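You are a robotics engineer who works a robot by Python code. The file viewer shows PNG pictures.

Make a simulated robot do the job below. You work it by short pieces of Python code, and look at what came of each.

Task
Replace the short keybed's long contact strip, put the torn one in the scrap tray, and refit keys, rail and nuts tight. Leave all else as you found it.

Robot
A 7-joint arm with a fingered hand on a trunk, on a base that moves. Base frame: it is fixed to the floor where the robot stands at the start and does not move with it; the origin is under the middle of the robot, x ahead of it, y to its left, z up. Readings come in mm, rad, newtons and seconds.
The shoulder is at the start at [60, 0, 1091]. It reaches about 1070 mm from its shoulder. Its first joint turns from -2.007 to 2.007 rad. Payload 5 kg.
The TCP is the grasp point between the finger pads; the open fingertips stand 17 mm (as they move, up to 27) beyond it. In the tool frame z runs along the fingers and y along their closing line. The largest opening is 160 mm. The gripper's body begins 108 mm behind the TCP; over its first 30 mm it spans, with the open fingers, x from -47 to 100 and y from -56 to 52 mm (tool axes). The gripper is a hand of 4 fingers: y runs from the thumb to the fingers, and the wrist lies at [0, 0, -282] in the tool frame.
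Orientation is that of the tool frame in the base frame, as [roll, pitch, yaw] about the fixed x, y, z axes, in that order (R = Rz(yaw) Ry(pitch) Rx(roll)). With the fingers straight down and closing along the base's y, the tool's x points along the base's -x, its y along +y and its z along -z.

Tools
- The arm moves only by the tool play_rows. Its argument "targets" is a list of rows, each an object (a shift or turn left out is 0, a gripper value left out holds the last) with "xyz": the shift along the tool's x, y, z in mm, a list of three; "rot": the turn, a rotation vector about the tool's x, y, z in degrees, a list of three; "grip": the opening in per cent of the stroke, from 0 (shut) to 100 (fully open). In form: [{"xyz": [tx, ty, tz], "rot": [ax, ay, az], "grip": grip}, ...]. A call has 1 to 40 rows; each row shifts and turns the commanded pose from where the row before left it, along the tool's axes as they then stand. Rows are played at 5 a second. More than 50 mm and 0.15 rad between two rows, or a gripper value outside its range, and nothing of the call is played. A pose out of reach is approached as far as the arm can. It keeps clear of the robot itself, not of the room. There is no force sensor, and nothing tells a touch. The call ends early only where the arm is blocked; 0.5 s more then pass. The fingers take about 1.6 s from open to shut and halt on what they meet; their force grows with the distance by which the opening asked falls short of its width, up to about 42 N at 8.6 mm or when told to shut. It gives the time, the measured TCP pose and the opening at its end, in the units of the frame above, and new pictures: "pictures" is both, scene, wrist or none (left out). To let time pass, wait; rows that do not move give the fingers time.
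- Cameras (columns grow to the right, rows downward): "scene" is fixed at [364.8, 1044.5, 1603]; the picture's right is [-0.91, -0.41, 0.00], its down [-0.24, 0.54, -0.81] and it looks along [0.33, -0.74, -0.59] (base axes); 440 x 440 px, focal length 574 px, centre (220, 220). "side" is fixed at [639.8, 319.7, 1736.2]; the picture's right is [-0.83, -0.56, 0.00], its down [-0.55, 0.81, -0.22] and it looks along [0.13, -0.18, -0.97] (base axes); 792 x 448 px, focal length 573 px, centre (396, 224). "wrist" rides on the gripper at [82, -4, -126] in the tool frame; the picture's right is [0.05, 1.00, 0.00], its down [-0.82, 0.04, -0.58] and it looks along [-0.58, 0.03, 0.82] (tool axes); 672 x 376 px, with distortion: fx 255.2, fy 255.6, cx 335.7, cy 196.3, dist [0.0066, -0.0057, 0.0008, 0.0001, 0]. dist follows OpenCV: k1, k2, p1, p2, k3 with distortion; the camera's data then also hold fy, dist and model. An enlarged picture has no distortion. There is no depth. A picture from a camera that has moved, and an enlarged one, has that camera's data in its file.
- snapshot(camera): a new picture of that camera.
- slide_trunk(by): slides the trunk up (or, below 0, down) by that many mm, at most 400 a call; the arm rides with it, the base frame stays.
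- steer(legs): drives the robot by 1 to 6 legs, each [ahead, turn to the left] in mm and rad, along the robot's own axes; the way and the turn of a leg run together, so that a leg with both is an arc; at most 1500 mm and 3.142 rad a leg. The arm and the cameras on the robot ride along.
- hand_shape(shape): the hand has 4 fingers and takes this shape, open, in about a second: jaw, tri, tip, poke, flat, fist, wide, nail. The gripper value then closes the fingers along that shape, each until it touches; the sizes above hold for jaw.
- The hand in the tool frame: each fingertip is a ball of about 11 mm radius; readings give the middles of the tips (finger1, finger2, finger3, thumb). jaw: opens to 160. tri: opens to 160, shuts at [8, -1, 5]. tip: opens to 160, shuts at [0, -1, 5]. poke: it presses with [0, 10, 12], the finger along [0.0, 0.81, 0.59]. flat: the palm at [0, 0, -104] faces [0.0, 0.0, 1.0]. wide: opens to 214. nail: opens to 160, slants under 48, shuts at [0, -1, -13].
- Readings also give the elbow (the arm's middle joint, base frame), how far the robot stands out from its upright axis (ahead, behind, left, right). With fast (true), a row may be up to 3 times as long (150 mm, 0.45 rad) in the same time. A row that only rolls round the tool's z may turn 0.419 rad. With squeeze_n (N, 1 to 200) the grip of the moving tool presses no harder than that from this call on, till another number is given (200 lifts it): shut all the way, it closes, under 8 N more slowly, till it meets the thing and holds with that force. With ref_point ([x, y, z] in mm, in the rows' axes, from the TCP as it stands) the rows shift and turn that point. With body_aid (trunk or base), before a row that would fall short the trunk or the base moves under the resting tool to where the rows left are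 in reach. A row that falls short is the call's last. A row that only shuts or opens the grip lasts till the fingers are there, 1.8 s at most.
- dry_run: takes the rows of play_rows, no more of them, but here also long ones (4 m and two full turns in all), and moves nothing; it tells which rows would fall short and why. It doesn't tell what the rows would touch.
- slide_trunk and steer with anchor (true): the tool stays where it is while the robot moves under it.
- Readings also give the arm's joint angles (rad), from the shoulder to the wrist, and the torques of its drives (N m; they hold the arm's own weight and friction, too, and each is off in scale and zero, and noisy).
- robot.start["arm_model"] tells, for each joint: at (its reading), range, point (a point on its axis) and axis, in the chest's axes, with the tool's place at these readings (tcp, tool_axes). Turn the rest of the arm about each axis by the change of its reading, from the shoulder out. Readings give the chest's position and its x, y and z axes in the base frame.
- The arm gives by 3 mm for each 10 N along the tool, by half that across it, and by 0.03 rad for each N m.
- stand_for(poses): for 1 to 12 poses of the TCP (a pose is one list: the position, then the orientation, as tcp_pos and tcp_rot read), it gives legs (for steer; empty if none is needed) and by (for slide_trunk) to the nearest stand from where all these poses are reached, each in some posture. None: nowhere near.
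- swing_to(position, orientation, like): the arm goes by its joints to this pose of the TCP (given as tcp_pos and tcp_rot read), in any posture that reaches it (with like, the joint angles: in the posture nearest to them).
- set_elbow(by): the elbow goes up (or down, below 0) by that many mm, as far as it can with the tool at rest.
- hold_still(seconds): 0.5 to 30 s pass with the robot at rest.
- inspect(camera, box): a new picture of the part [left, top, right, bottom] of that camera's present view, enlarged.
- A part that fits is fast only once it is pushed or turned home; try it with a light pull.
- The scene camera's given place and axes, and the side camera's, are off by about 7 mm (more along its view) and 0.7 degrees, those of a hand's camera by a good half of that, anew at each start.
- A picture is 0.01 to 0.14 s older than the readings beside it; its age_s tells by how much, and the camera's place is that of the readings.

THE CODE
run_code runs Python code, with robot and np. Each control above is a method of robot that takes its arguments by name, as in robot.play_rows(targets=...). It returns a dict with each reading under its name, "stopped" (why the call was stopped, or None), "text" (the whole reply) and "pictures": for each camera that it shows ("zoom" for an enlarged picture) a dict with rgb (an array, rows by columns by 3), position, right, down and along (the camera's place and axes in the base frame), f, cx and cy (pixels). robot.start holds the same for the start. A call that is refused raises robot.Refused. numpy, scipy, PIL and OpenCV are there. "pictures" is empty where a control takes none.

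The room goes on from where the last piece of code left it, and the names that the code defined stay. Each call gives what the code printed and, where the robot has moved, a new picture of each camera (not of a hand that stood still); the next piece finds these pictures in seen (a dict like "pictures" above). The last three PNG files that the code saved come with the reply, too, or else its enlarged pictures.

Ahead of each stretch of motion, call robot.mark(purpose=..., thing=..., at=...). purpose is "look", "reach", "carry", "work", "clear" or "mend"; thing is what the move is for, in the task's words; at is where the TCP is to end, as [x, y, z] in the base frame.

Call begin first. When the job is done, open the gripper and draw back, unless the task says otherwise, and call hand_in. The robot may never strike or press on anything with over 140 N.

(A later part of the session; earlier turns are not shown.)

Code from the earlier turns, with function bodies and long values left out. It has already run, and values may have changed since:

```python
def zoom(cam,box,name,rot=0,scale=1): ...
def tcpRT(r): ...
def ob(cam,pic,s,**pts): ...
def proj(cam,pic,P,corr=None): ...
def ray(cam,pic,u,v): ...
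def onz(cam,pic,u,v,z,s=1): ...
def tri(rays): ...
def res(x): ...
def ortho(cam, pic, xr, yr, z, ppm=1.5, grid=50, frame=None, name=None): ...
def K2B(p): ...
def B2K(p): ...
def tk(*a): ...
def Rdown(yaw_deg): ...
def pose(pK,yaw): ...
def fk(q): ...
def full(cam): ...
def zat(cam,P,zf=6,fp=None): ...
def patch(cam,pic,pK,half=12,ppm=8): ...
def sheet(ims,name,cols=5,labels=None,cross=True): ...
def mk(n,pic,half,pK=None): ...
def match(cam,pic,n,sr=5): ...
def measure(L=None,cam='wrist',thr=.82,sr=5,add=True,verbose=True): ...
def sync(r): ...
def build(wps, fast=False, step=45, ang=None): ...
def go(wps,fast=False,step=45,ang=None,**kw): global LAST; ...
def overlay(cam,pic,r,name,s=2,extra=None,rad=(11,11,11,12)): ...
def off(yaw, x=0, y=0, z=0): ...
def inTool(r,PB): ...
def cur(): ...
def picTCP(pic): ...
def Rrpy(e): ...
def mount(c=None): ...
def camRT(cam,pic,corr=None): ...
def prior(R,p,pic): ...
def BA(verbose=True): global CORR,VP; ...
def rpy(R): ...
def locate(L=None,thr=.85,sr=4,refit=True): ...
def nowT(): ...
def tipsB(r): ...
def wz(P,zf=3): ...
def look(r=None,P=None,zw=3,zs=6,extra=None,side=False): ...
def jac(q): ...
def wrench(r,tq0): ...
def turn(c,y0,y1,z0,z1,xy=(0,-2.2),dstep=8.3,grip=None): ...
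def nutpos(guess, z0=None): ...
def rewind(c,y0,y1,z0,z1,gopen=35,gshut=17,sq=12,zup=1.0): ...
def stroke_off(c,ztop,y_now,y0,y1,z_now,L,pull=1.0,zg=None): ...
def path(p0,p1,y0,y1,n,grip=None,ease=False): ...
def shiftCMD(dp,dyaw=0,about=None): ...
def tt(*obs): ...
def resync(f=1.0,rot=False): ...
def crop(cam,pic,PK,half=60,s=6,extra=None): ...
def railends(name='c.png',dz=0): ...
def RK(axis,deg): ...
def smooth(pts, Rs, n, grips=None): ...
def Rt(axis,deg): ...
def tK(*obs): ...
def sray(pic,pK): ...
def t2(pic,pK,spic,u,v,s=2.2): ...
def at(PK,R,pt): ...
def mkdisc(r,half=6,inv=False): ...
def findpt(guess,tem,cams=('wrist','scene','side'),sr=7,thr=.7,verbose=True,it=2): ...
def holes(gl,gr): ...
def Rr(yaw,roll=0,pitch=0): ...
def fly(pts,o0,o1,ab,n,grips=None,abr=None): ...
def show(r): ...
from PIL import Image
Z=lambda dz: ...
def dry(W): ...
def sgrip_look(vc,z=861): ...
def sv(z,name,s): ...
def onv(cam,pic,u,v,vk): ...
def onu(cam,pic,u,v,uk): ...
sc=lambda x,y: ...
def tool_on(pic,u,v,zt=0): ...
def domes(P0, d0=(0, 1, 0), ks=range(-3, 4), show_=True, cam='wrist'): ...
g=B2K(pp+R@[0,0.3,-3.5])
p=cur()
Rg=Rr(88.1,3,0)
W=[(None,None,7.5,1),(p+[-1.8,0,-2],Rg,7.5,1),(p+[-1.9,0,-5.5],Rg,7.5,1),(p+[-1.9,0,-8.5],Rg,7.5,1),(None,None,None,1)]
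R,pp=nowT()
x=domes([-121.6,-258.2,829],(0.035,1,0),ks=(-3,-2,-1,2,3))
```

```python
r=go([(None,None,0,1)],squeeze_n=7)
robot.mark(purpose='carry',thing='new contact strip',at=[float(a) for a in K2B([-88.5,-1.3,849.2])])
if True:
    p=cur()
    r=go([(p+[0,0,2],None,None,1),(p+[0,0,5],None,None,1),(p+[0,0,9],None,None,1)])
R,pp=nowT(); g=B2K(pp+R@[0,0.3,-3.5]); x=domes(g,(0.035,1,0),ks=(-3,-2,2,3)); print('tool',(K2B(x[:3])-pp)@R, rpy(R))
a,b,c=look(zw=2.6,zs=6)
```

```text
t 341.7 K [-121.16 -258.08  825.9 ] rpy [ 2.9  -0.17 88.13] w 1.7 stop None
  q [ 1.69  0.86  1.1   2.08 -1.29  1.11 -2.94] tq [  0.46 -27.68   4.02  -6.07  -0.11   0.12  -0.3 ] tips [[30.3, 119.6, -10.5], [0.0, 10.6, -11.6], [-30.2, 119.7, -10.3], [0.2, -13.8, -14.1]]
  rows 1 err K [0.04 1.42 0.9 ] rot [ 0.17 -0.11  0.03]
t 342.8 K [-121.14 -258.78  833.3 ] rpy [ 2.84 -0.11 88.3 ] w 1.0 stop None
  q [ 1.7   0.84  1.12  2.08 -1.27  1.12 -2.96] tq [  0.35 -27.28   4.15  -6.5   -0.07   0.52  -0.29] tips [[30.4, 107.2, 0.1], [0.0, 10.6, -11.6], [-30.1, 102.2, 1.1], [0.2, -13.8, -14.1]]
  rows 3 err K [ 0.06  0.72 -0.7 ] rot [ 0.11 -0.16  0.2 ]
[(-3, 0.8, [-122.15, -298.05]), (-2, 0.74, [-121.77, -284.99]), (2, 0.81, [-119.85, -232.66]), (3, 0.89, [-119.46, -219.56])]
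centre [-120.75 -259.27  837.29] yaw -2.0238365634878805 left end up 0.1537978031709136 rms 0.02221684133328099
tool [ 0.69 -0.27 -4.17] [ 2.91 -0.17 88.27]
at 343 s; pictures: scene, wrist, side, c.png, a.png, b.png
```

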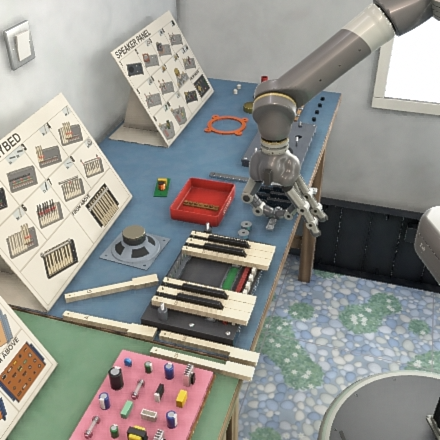

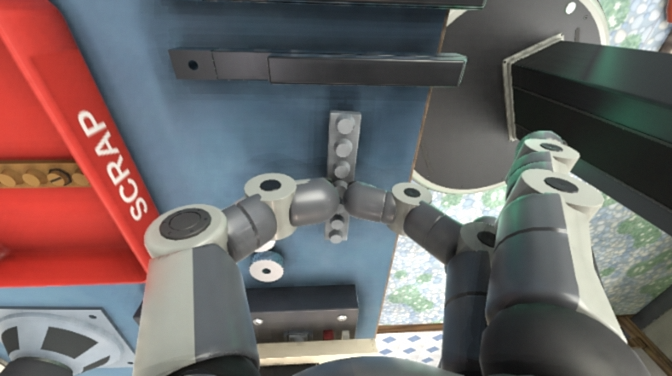

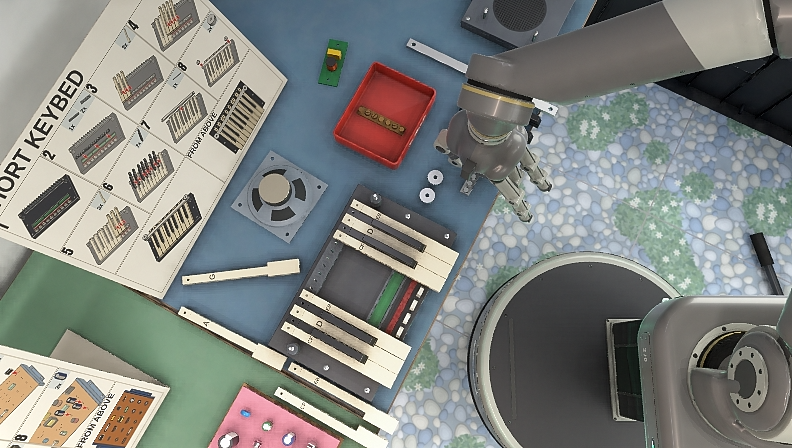

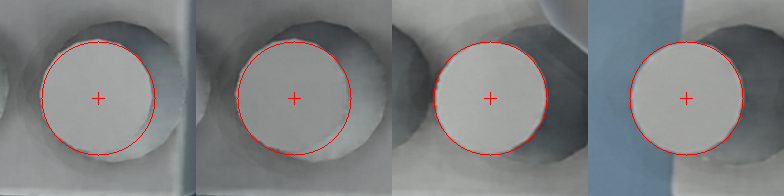

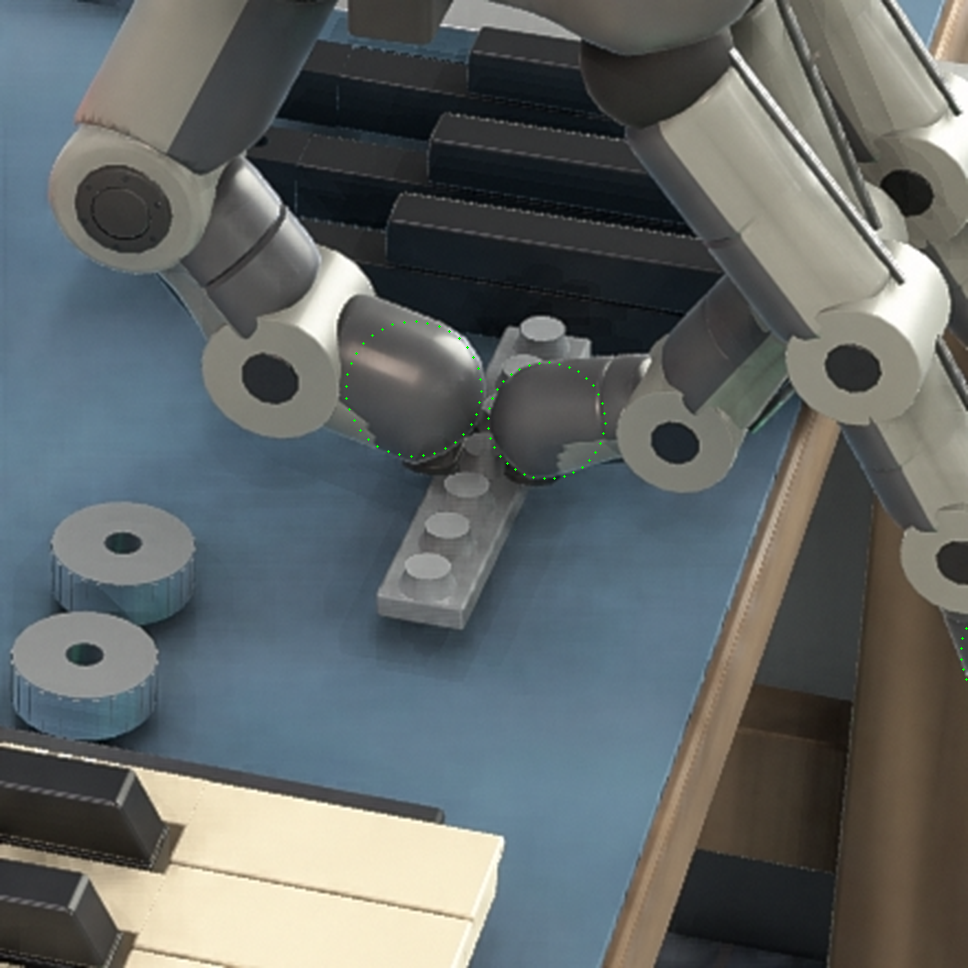

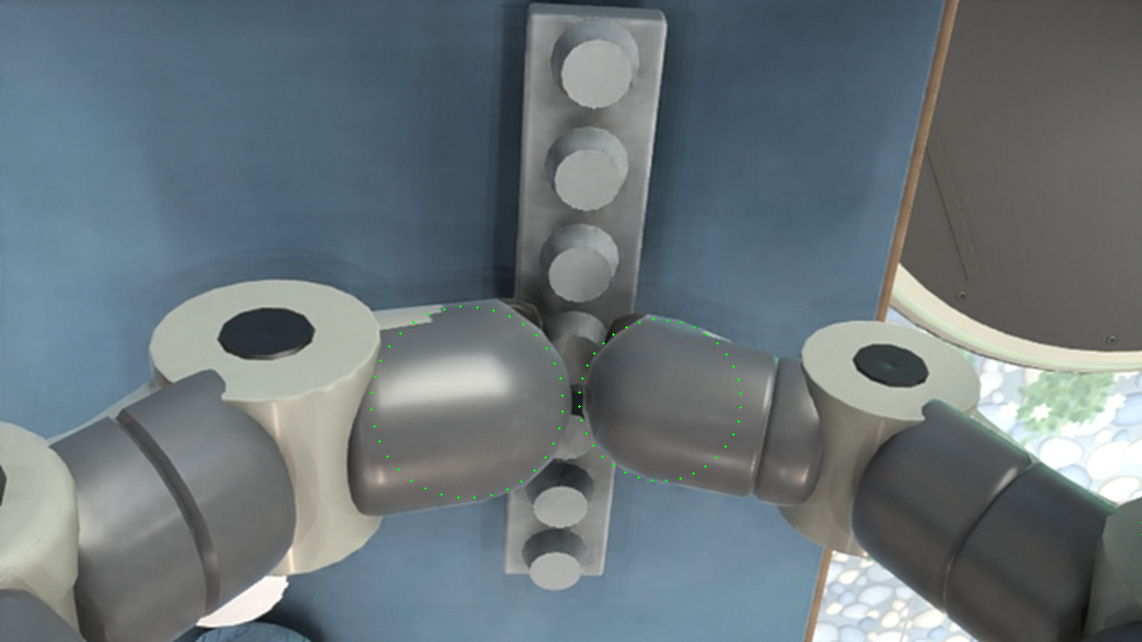

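```python
p=cur()
W=fly([p,p+[0,8,56],(-88.6,-2.5,890),(-88.6,-2.5,871)],(88.1,3,0),(90.2,3.5,0),(0.2,0.8),19)
d=robot.dry_run(targets=build(W)[0]); print(d['text'][:200])
if 'every row' in d['text']:
    r=go(W)
    locate(refit=False)
    R,pp=nowT(); g=B2K(pp+R@[0,0,-3.5]); x=domes(g,(0,1,0),ks=(-3,-2,2,3)); print('tool',(K2B(x[:3])-pp)@R, rpy(R))
    a,b,c=look(zw=2,zs=6)
```

```text
every row is in reach
fingertips at the last pose, as now bent (base frame): [[598.0, 217.0, 877.0], [691.0, 258.0, 884.0], [596.0, 277.0, 876.0], [716.0, 261.0, 884.0]]
t 347.0 K [-88.75  -0.99 871.9 ] rpy [ 3.24 -0.17 89.9 ] w 1.1 stop None
  q [ 1.17  0.84  1.2   1.99 -1.24  1.24 -2.53] tq [  0.95 -28.6    4.77  -6.72  -0.03   0.26  -0.21] tips [[30.4, 107.2, 0.1], [0.0, 10.6, -11.6], [-30.1, 95.9, 4.2], [0.2, -13.8, -14.1]]
  rows 19 err K [-0.15  1.51  0.9 ] rot [ 0.17 -0.26 -0.3 ]
located by ['tC2', 'tD2', 'g1'] K [-88.75  -1.12 871.26] rpy [ 3.23 -0.12 90.05] minus cmd [-0.15  1.38  0.26]
[(-3, 0.7, [-88.33, -40.77]), (-2, 0.71, [-88.37, -27.78]), (2, 0.79, [-88.05, 24.67])]
centre [-88.25  -1.31 874.23] yaw -0.41629457652713914 left end up 1.134733707939464 rms 0.02627831253507522
tool [ 0.19 -0.33 -2.99] [ 3.23 -0.12 90.05]
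at 347 s; pictures: scene, wrist, side, c.png, a.png, b.png
```

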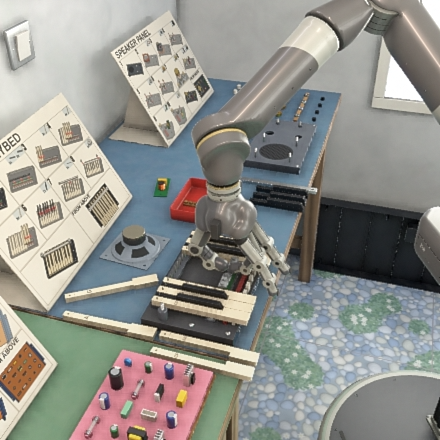

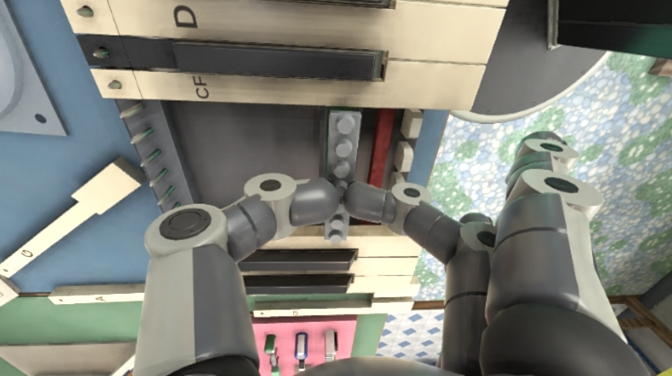

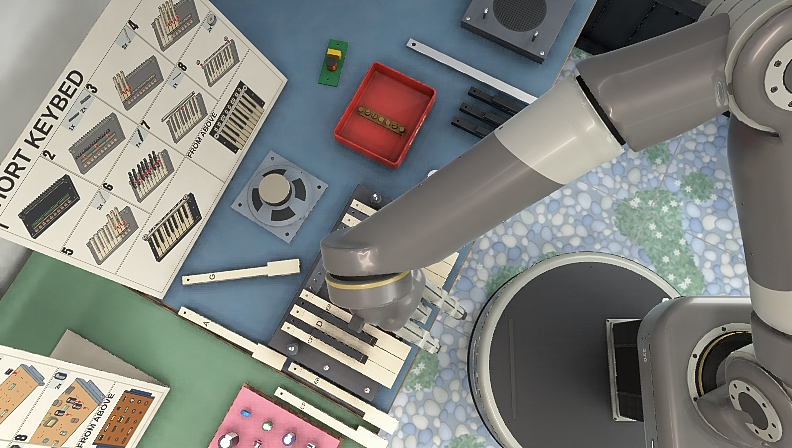

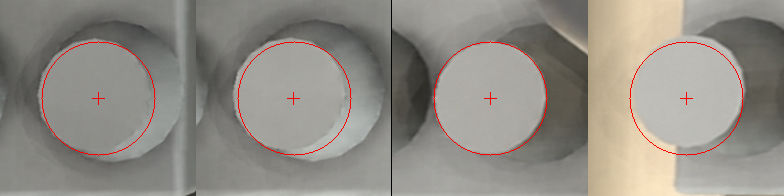

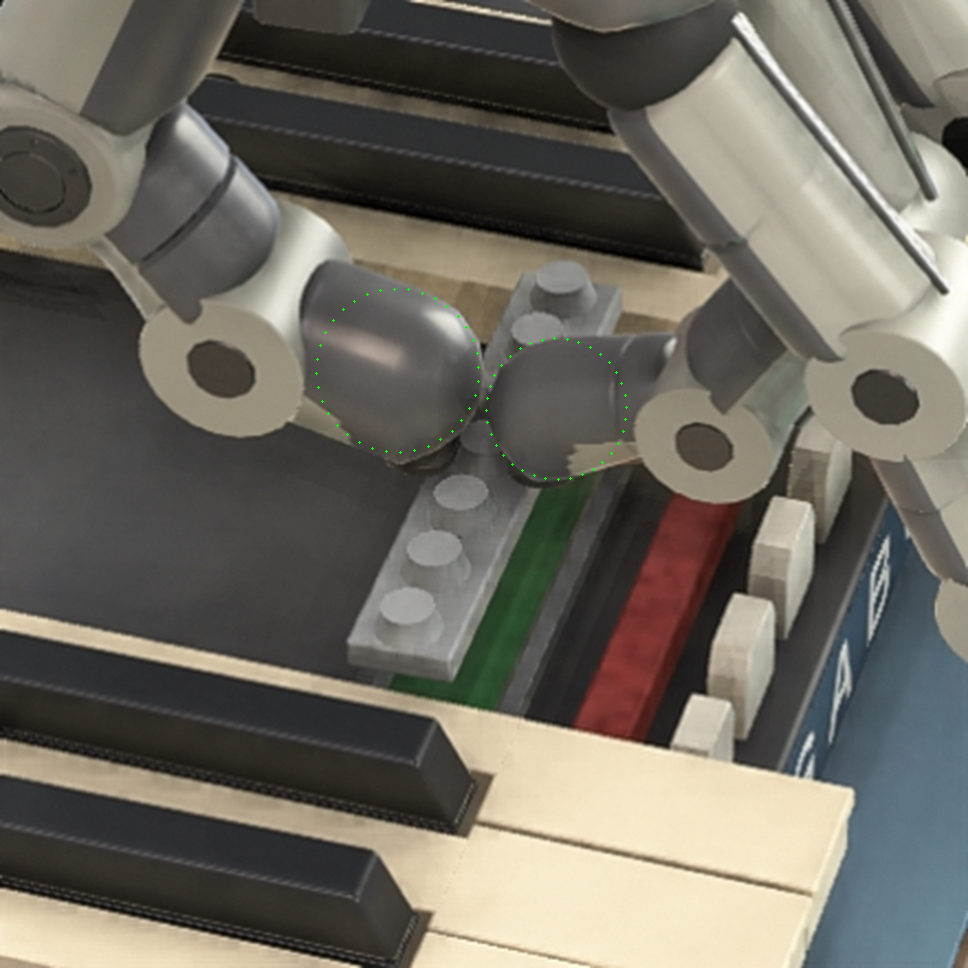

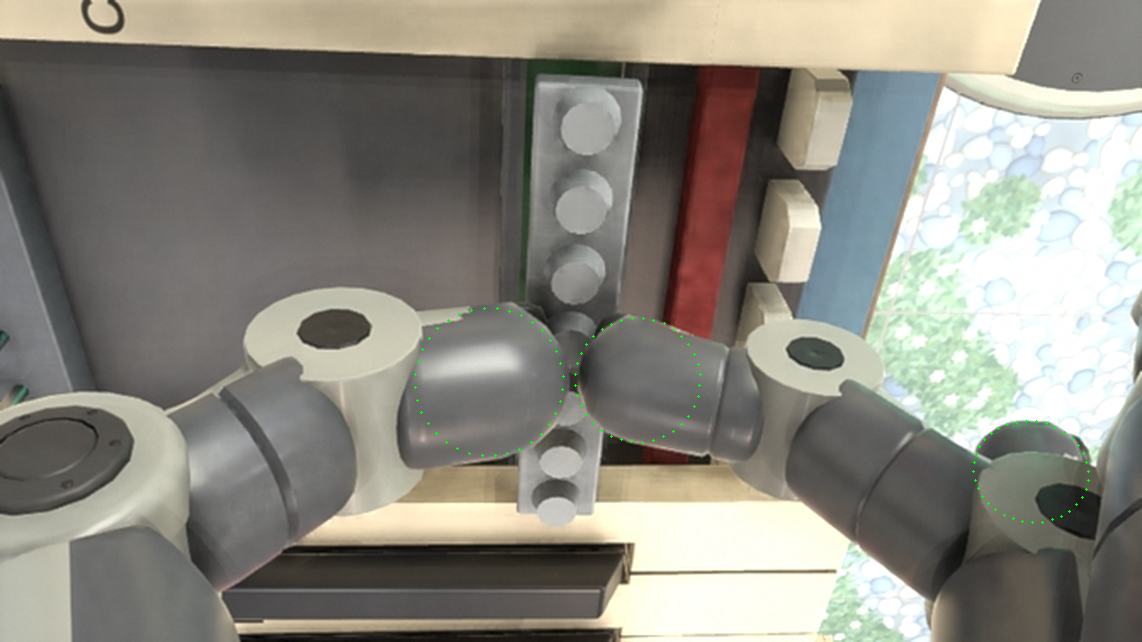

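```python
Rg=Rr(90.5,3.5,0)
W=[(np.array([-88.8,-2.5,z]),Rg,None,1) for z in (867,862,857.5,854.3,852.6)]
r=go(W)
locate(refit=False)
R,pp=nowT(); g=B2K(pp+R@[0,0,-3.5]); x=domes(g,(0,1,0),ks=(-3,-2,-1,2,3)); print('tool',(K2B(x[:3])-pp)@R, rpy(R))
def seatlook():
    zr=zat('scene',K2B([-88.5,-35,848]),6); zl=wz(K2B([-88.5,38,848]),6); zm=wz(K2B([-88.5,-35,848]),6)
    Image.fromarray(crop('scene',zr,[-88.5,-38,848],70,7)).save('a.png')
    sheet([np.asarray(zm['rgb']).astype(np.uint8),np.asarray(zl['rgb']).astype(np.uint8)],'b.png',1,cross=False)
    Image.open('b.png').resize((1008,1134),Image.LANCZOS).save('b.png')
seatlook()
```

```text
t 348.2 K [-88.82  -2.49 852.7 ] rpy [ 3.36 -0.11 90.53] w 1.1 stop None
  q [ 1.15  0.87  1.17  2.   -1.26  1.21 -2.51] tq [  0.26 -28.6    4.44  -6.46   0.02   0.27  -0.21] tips [[30.4, 107.2, 0.1], [0.0, 10.6, -11.6], [-30.1, 95.9, 4.2], [0.2, -13.8, -14.1]]
  rows 5 err K [-0.02  0.01  0.1 ] rot [ 0.12 -0.14  0.03]
located by ['tC2', 'tD2', 'g1', 'g9'] K [-89.32  -1.58 853.43] rpy [ 3.32 -0.08 90.59] minus cmd [-0.52  0.92  0.83]
[(-3, 0.69, [-88.36, -40.26]), (-2, 0.91, [-88.57, -28.0]), (-1, 0.77, [-88.58, -15.11]), (2, 0.82, [-88.84, 24.14]), (3, 0.9, [-89.04, 37.04])]
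centre [-89.39   1.29 851.59] yaw 0.023978222488671628 left end up 3.338269795040493 rms 0.08645808968551767
tool [-2.87 -0.06  1.84] [ 3.32 -0.08 90.59]
at 348 s; pictures: scene, wrist, side, c.png, a.png, b.png
```

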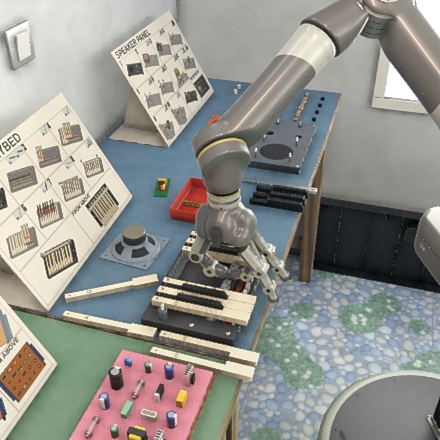

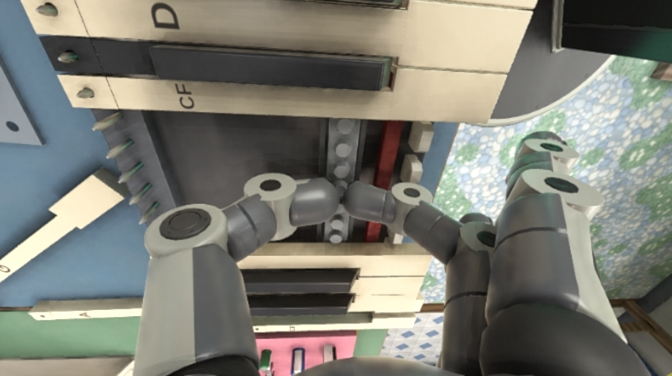

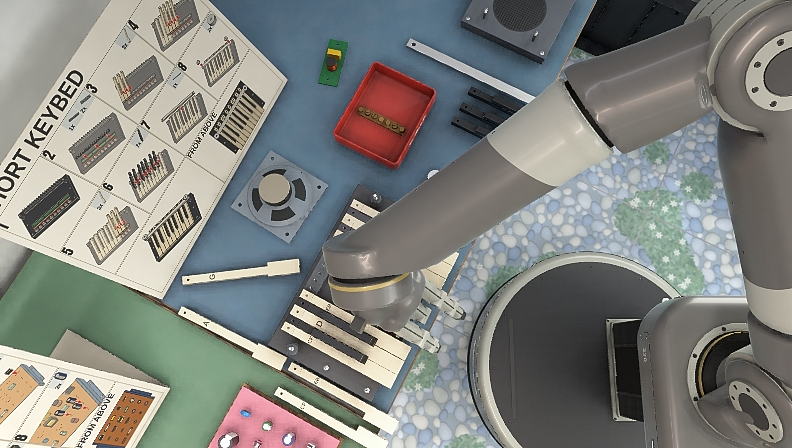

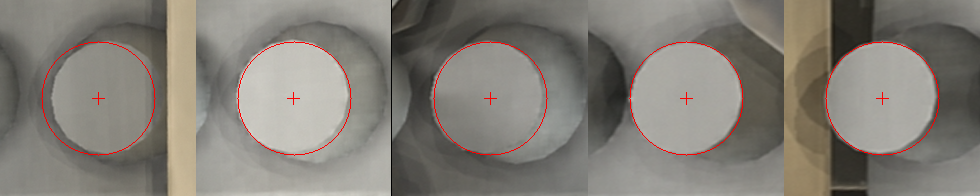

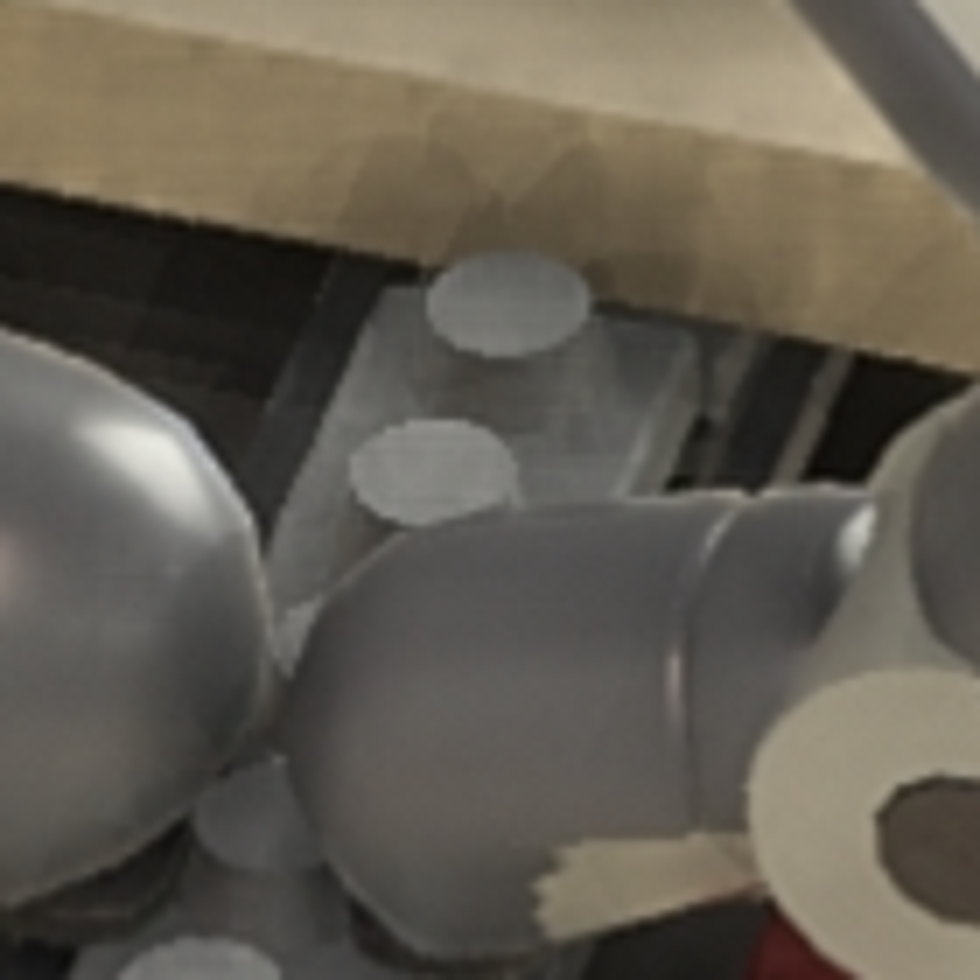

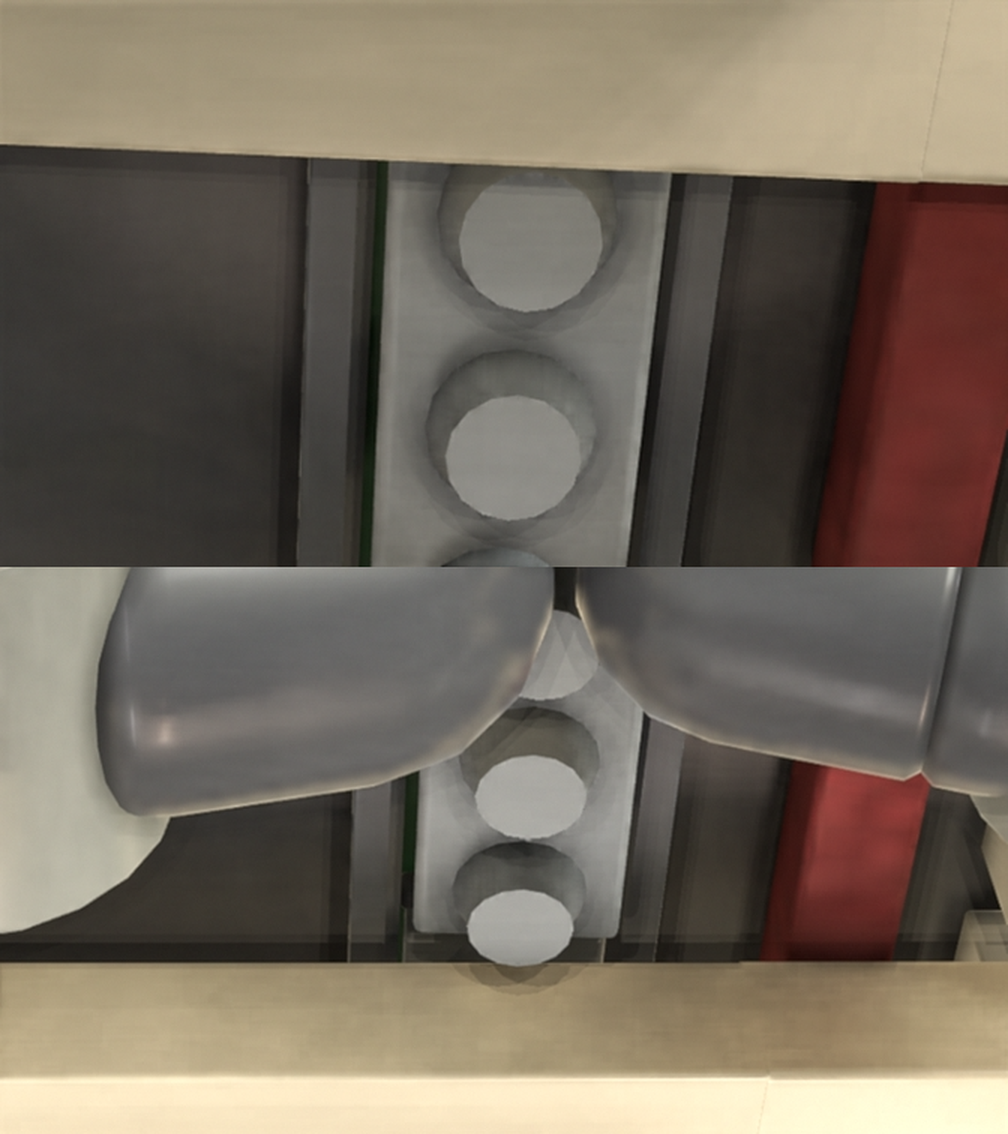

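```python
T=mkdisc(4.05,5,inv=True)
for k in (-2,2,3):
    P=findpt(np.array([-88.7,-2+13.05*k,856.8]),T,cams=('wrist','scene'),sr=2.5,thr=.6); print(k,P,'centre v',P[1]-13.05*k)
u0,v0=proj('scene',zat('scene',K2B([-88.5,-35,848]),6),K2B([-88.5,-38,848]))
```

```text
['wrist 0.91', 'scene 0.90'] [-88.37 -28.03 857.3 ] True
-2 [-88.37 -28.03 857.3 ] centre v -1.9323455496000328
['wrist 0.81', 'scene 0.90'] [-88.68  23.99 857.21] True
2 [-88.68  23.99 857.21] centre v -2.11177018443032
['wrist 0.92', 'scene 0.00'] [-89.05  37.2  856.8 ] z assumed
3 [-89.05  37.2  856.8 ] centre v -1.9478504698718453
at 348 s; pictures: 1476_zoom.png, 1477_zoom.png, 1478_zoom.png
```

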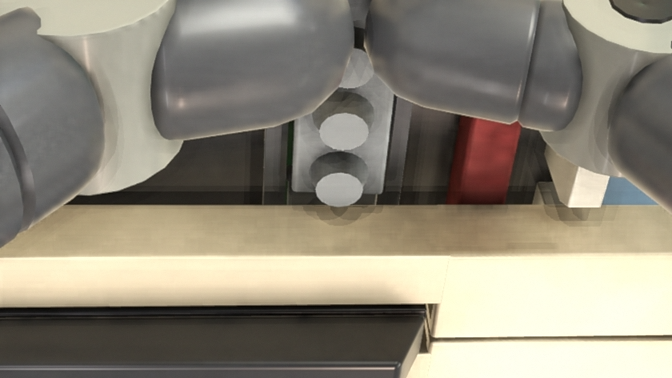

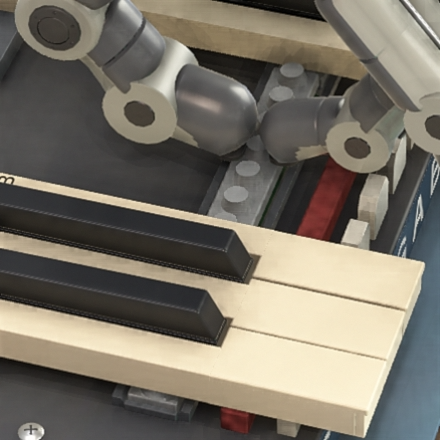

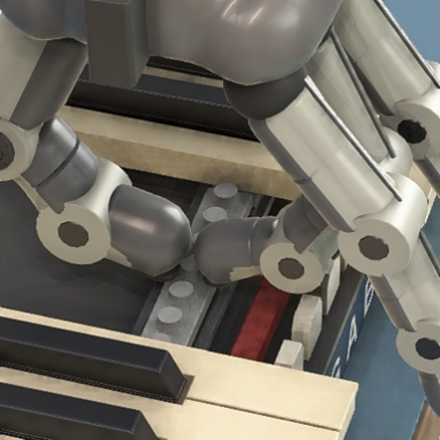

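```python
p=cur(); Rg=Rr(90.25,3.5,0)
W=[(p+[0,0.75,-0.7],Rg,None,1),(p+[0,0.75,-2],Rg,None,1),(p+[0,0.75,-3.4],Rg,None,1),(p+[0,0.75,-4.7],Rg,None,1)]
r=go(W)
locate(refit=False)
for k in (-3,-2,2,3):
    P=findpt(np.array([-88.6,-1.3+13.05*k,853]),T,cams=('wrist','scene'),sr=2.5,thr=.6); print(k,P,'centre v',P[1]-13.05*k)
seatlook()
```

```text
t 349.1 K [-88.17  -0.35 849.1 ] rpy [ 3.36 -0.11 90.53] w 0.8 stop None
  q [ 1.14  0.87  1.16  2.   -1.27  1.2  -2.51] tq [  0.   -26.75   3.92  -6.34   0.06   0.17  -0.22] tips [[30.4, 107.2, 0.1], [0.0, 10.6, -11.6], [-30.1, 95.9, 4.2], [0.2, -13.8, -14.1]]
  rows 4 err K [0.63 1.4  1.2 ] rot [ 0.12 -0.14  0.28]
located by ['tC2', 'g1'] K [-88.73  -0.53 849.4 ] rpy [ 3.34 -0.12 90.6 ] minus cmd [0.07 1.22 1.5 ]
['wrist 0.63', 'scene 0.89'] [-87.88 -39.11 853.75] True
-3 [-87.88 -39.11 853.75] centre v 0.036207728118284876
['wrist 0.92', 'scene 0.90'] [-87.85 -26.94 853.17] True
-2 [-87.85 -26.94 853.17] centre v -0.843226731892706
['wrist 0.84', 'scene 0.88'] [-88.12  24.92 853.24] True
2 [-88.12  24.92 853.24] centre v -1.177823026591863
['wrist 0.91', 'scene 0.00'] [-88.34  38.01 853.  ] z assumed
3 [-88.34  38.01 853.  ] centre v -1.144094001128721
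at 349 s; pictures: scene, wrist, side, a.png, b.png
```

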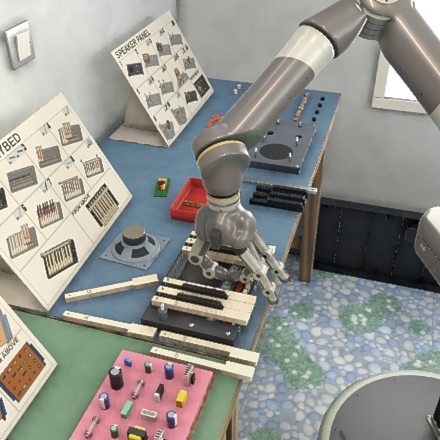

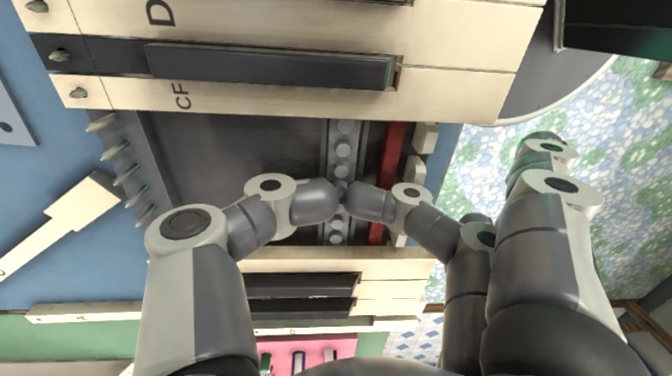

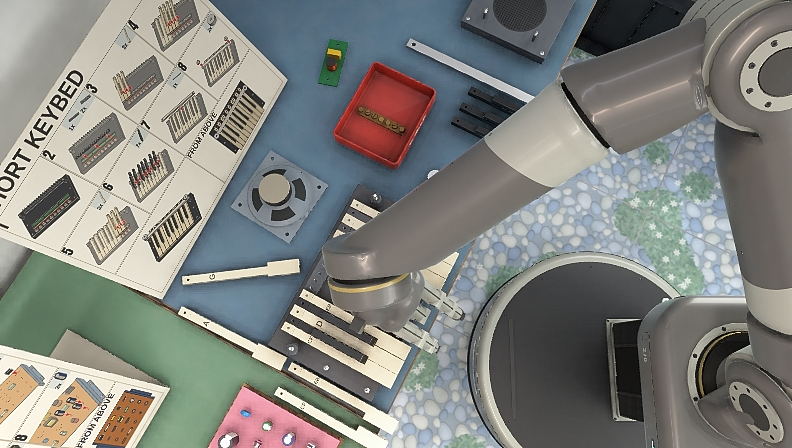

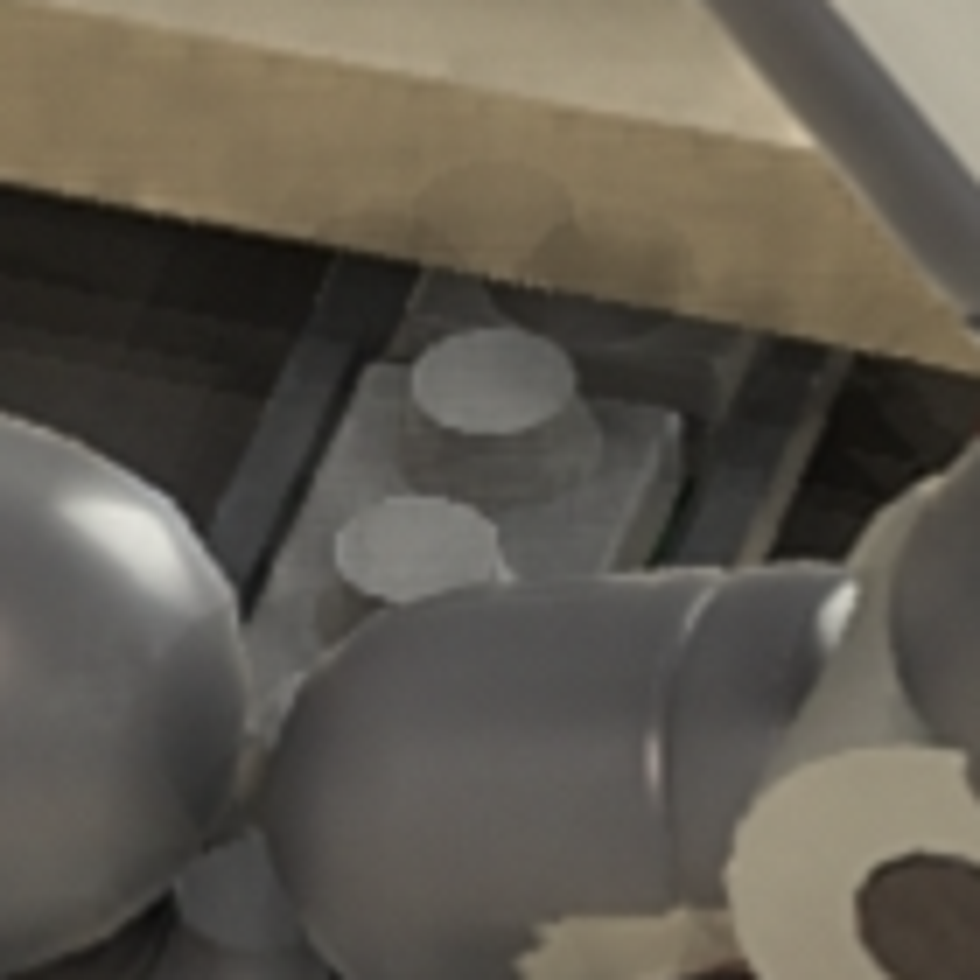

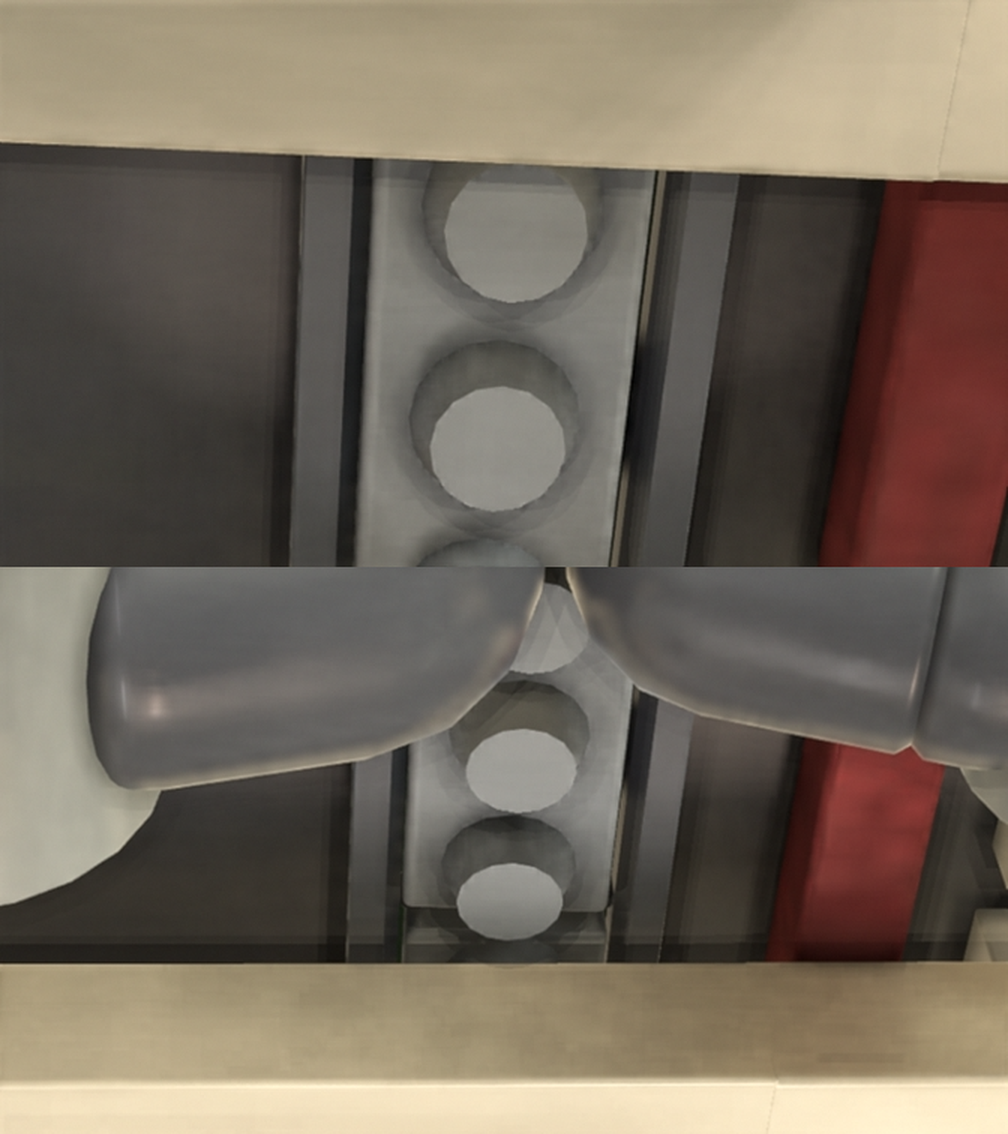

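```python
robot.mark(purpose='work',thing='new contact strip',at=[float(a) for a in K2B([-88.5,-1.3,848.9])])
p=cur()
r=go([(p+[-0.4,-0.2,-1.0],None,None,1),(p+[-0.5,-0.2,-2.2],None,None,1),(None,None,None,1)])
locate(refit=False)
for k in (-2,2):
    P=findpt(np.array([-88.6,-1.3+13.05*k,853]),T,cams=('wrist','scene'),sr=2.5,thr=.6); print(k,P,'centre v',P[1]-13.05*k)
seatlook()
```

```text
t 349.9 K [-88.08  -0.46 848.6 ] rpy [ 3.7  -0.29 90.31] w 1.3 stop None
  q [ 1.14  0.88  1.16  1.99 -1.26  1.21 -2.51] tq [  0.22 -25.08   3.47  -5.85   0.    -0.2   -0.12] tips [[30.4, 107.2, 0.1], [0.0, 10.6, -11.6], [-30.1, 95.9, 4.2], [-0.5, -13.3, -14.0]]
  rows 3 err K [1.22 1.49 2.9 ] rot [0.29 0.2  0.06]
located by ['tC2'] K [-88.25  -0.39 848.42] rpy [ 3.67 -0.29 90.3 ] minus cmd [1.05 1.56 2.72]
['wrist 0.93', 'scene 0.91'] [-87.87 -27.09 852.8 ] True
-2 [-87.87 -27.09 852.8 ] centre v -0.9872219879159552
['wrist 0.85', 'scene 0.90'] [-88.    24.74 852.71] True
2 [-88.    24.74 852.71] centre v -1.3591771107918298
at 350 s; pictures: scene, wrist, side, a.png, b.png
```

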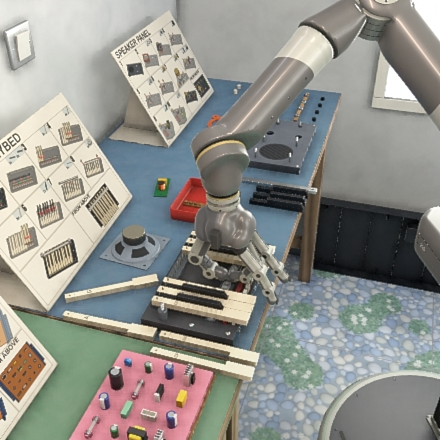

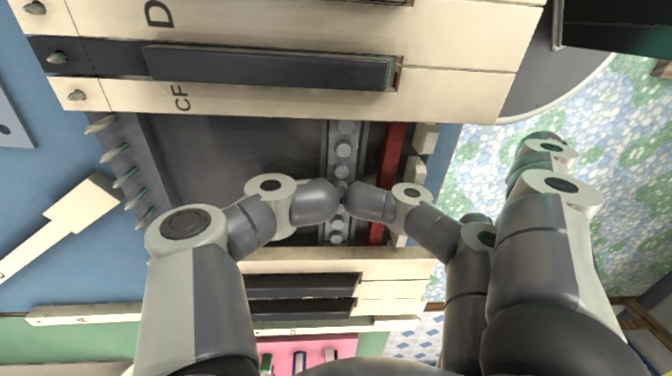

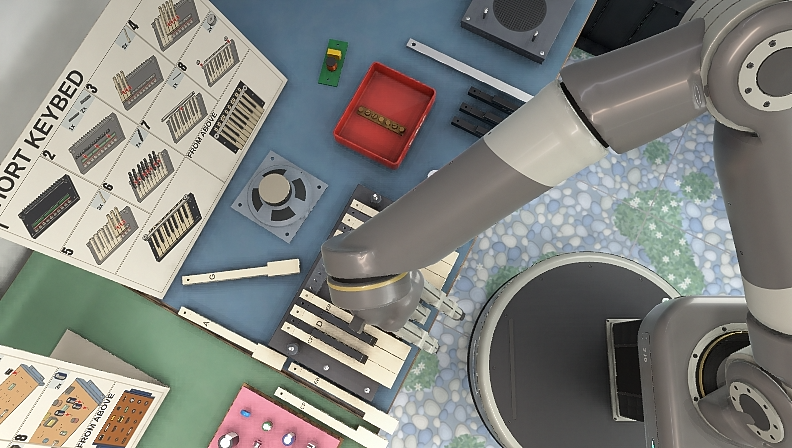

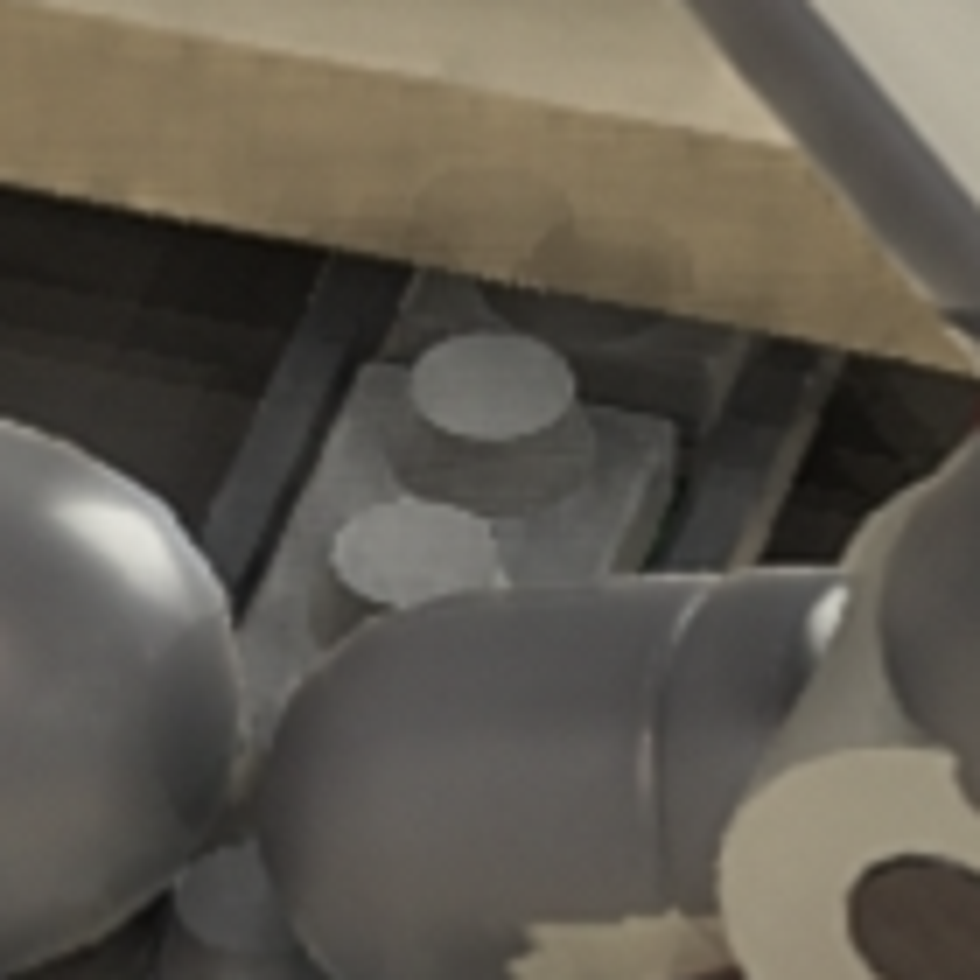

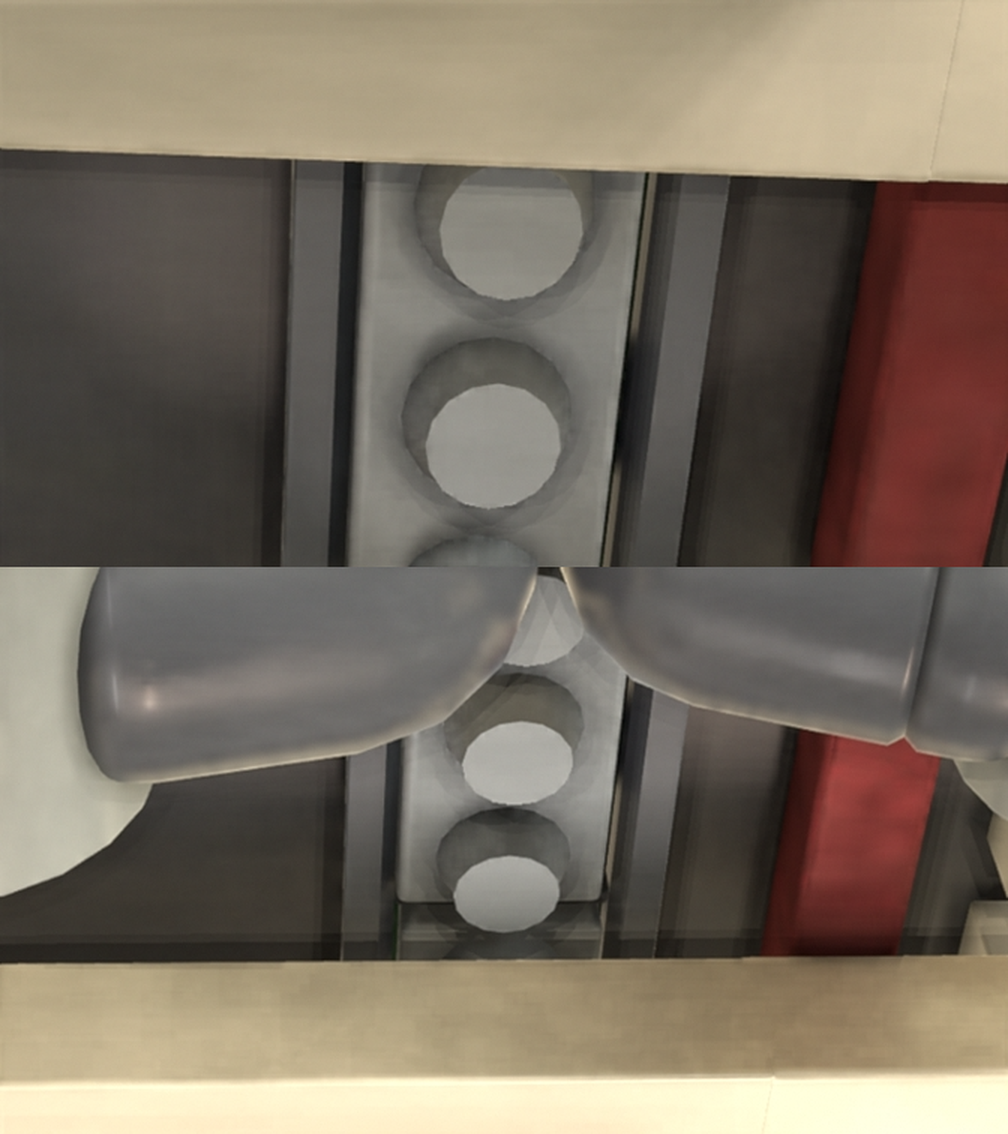

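```python
robot.mark(purpose='clear',thing='new contact strip',at=[float(a) for a in K2B([-88.8,-1,880])])
p=cur()
r=go([(p+[0.5,0.2,2.2],None,None,1),(None,None,8,1)])
robot.mark(purpose='reach',thing='white key B',at=[float(a) for a in K2B([-165.3,169.5,827.5])])
p=cur()
W=[(p+[0,0,3],None,None,1)]+fly([p+[0,0,3],p+[-2,3,42],(-164,168.5,890),(-165,168.5,828.0)],(90.2,3.5,0),(90,0,12),(0.2,0.8),16,grips=([0,0.15,0.7,1],[8,8,48,48]))
d=robot.dry_run(targets=build(W)[0]); print(d['text'][:200])
if 'every row' in d['text']:
    r=go(W)
    locate(refit=False)
    R,pp=nowT()
    ims=[]
    for P in ([-138,170,828],[-192,170,828]):
        zz=wz(K2B(P),6); ims.append(np.asarray(zz['rgb']).astype(np.uint8))
    sheet(ims,'b.png',1,cross=False); Image.open('b.png').resize((1008,1134),Image.LANCZOS).save('b.png')
    zs=zat('side',K2B([-89,-1,848]),6); ortho('side',zs,(-110,-68),(-60,58),848.9,8,10,K2B,'a.png')
```

```text
t 351.2 K [-88.39  -0.53 848.7 ] rpy [ 3.59 -0.11 90.08] w 7.1 stop None
  q [ 1.14  0.88  1.16  1.99 -1.26  1.21 -2.5 ] tq [  0.3  -28.18   4.65  -5.46   0.31   0.26  -0.15] tips [[30.3, 103.9, 0.2], [0.2, 13.1, -11.2], [-30.1, 95.9, 4.2], [-0.4, -15.4, -13.6]]
  rows 2 err K [0.41 1.22 0.8 ] rot [ 0.11  0.09 -0.17]
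every row is in reach
fingertips at the last pose, as now bent (base frame): [[506.0, 379.0, 833.0], [593.0, 421.0, 840.0], [507.0, 438.0, 818.0], [621.0, 425.0, 842.0]]
t 355.0 K [-164.89  170.73  828.5 ] rpy [ 0.03 11.8  90.02] w 48.9 stop None
  q [ 0.55  0.9   1.03  1.92 -1.38  1.35 -2.05] tq [  0.86 -32.11   4.39  -6.11   0.     0.52  -0.25] tips [[30.2, 124.5, -14.3], [0.5, 34.7, -10.9], [-29.8, 124.9, -15.4], [-0.1, -35.6, -13.3]]
  rows 17 err K [0.11 2.23 0.5 ] rot [0.2  0.03 0.01]
located by ['kFL'] K [-164.51  170.23  827.97] rpy [ 0.14 11.83 90.05] minus cmd [ 0.49  1.73 -0.03]
at 355 s; pictures: scene, wrist, side, b.png, a.png
```

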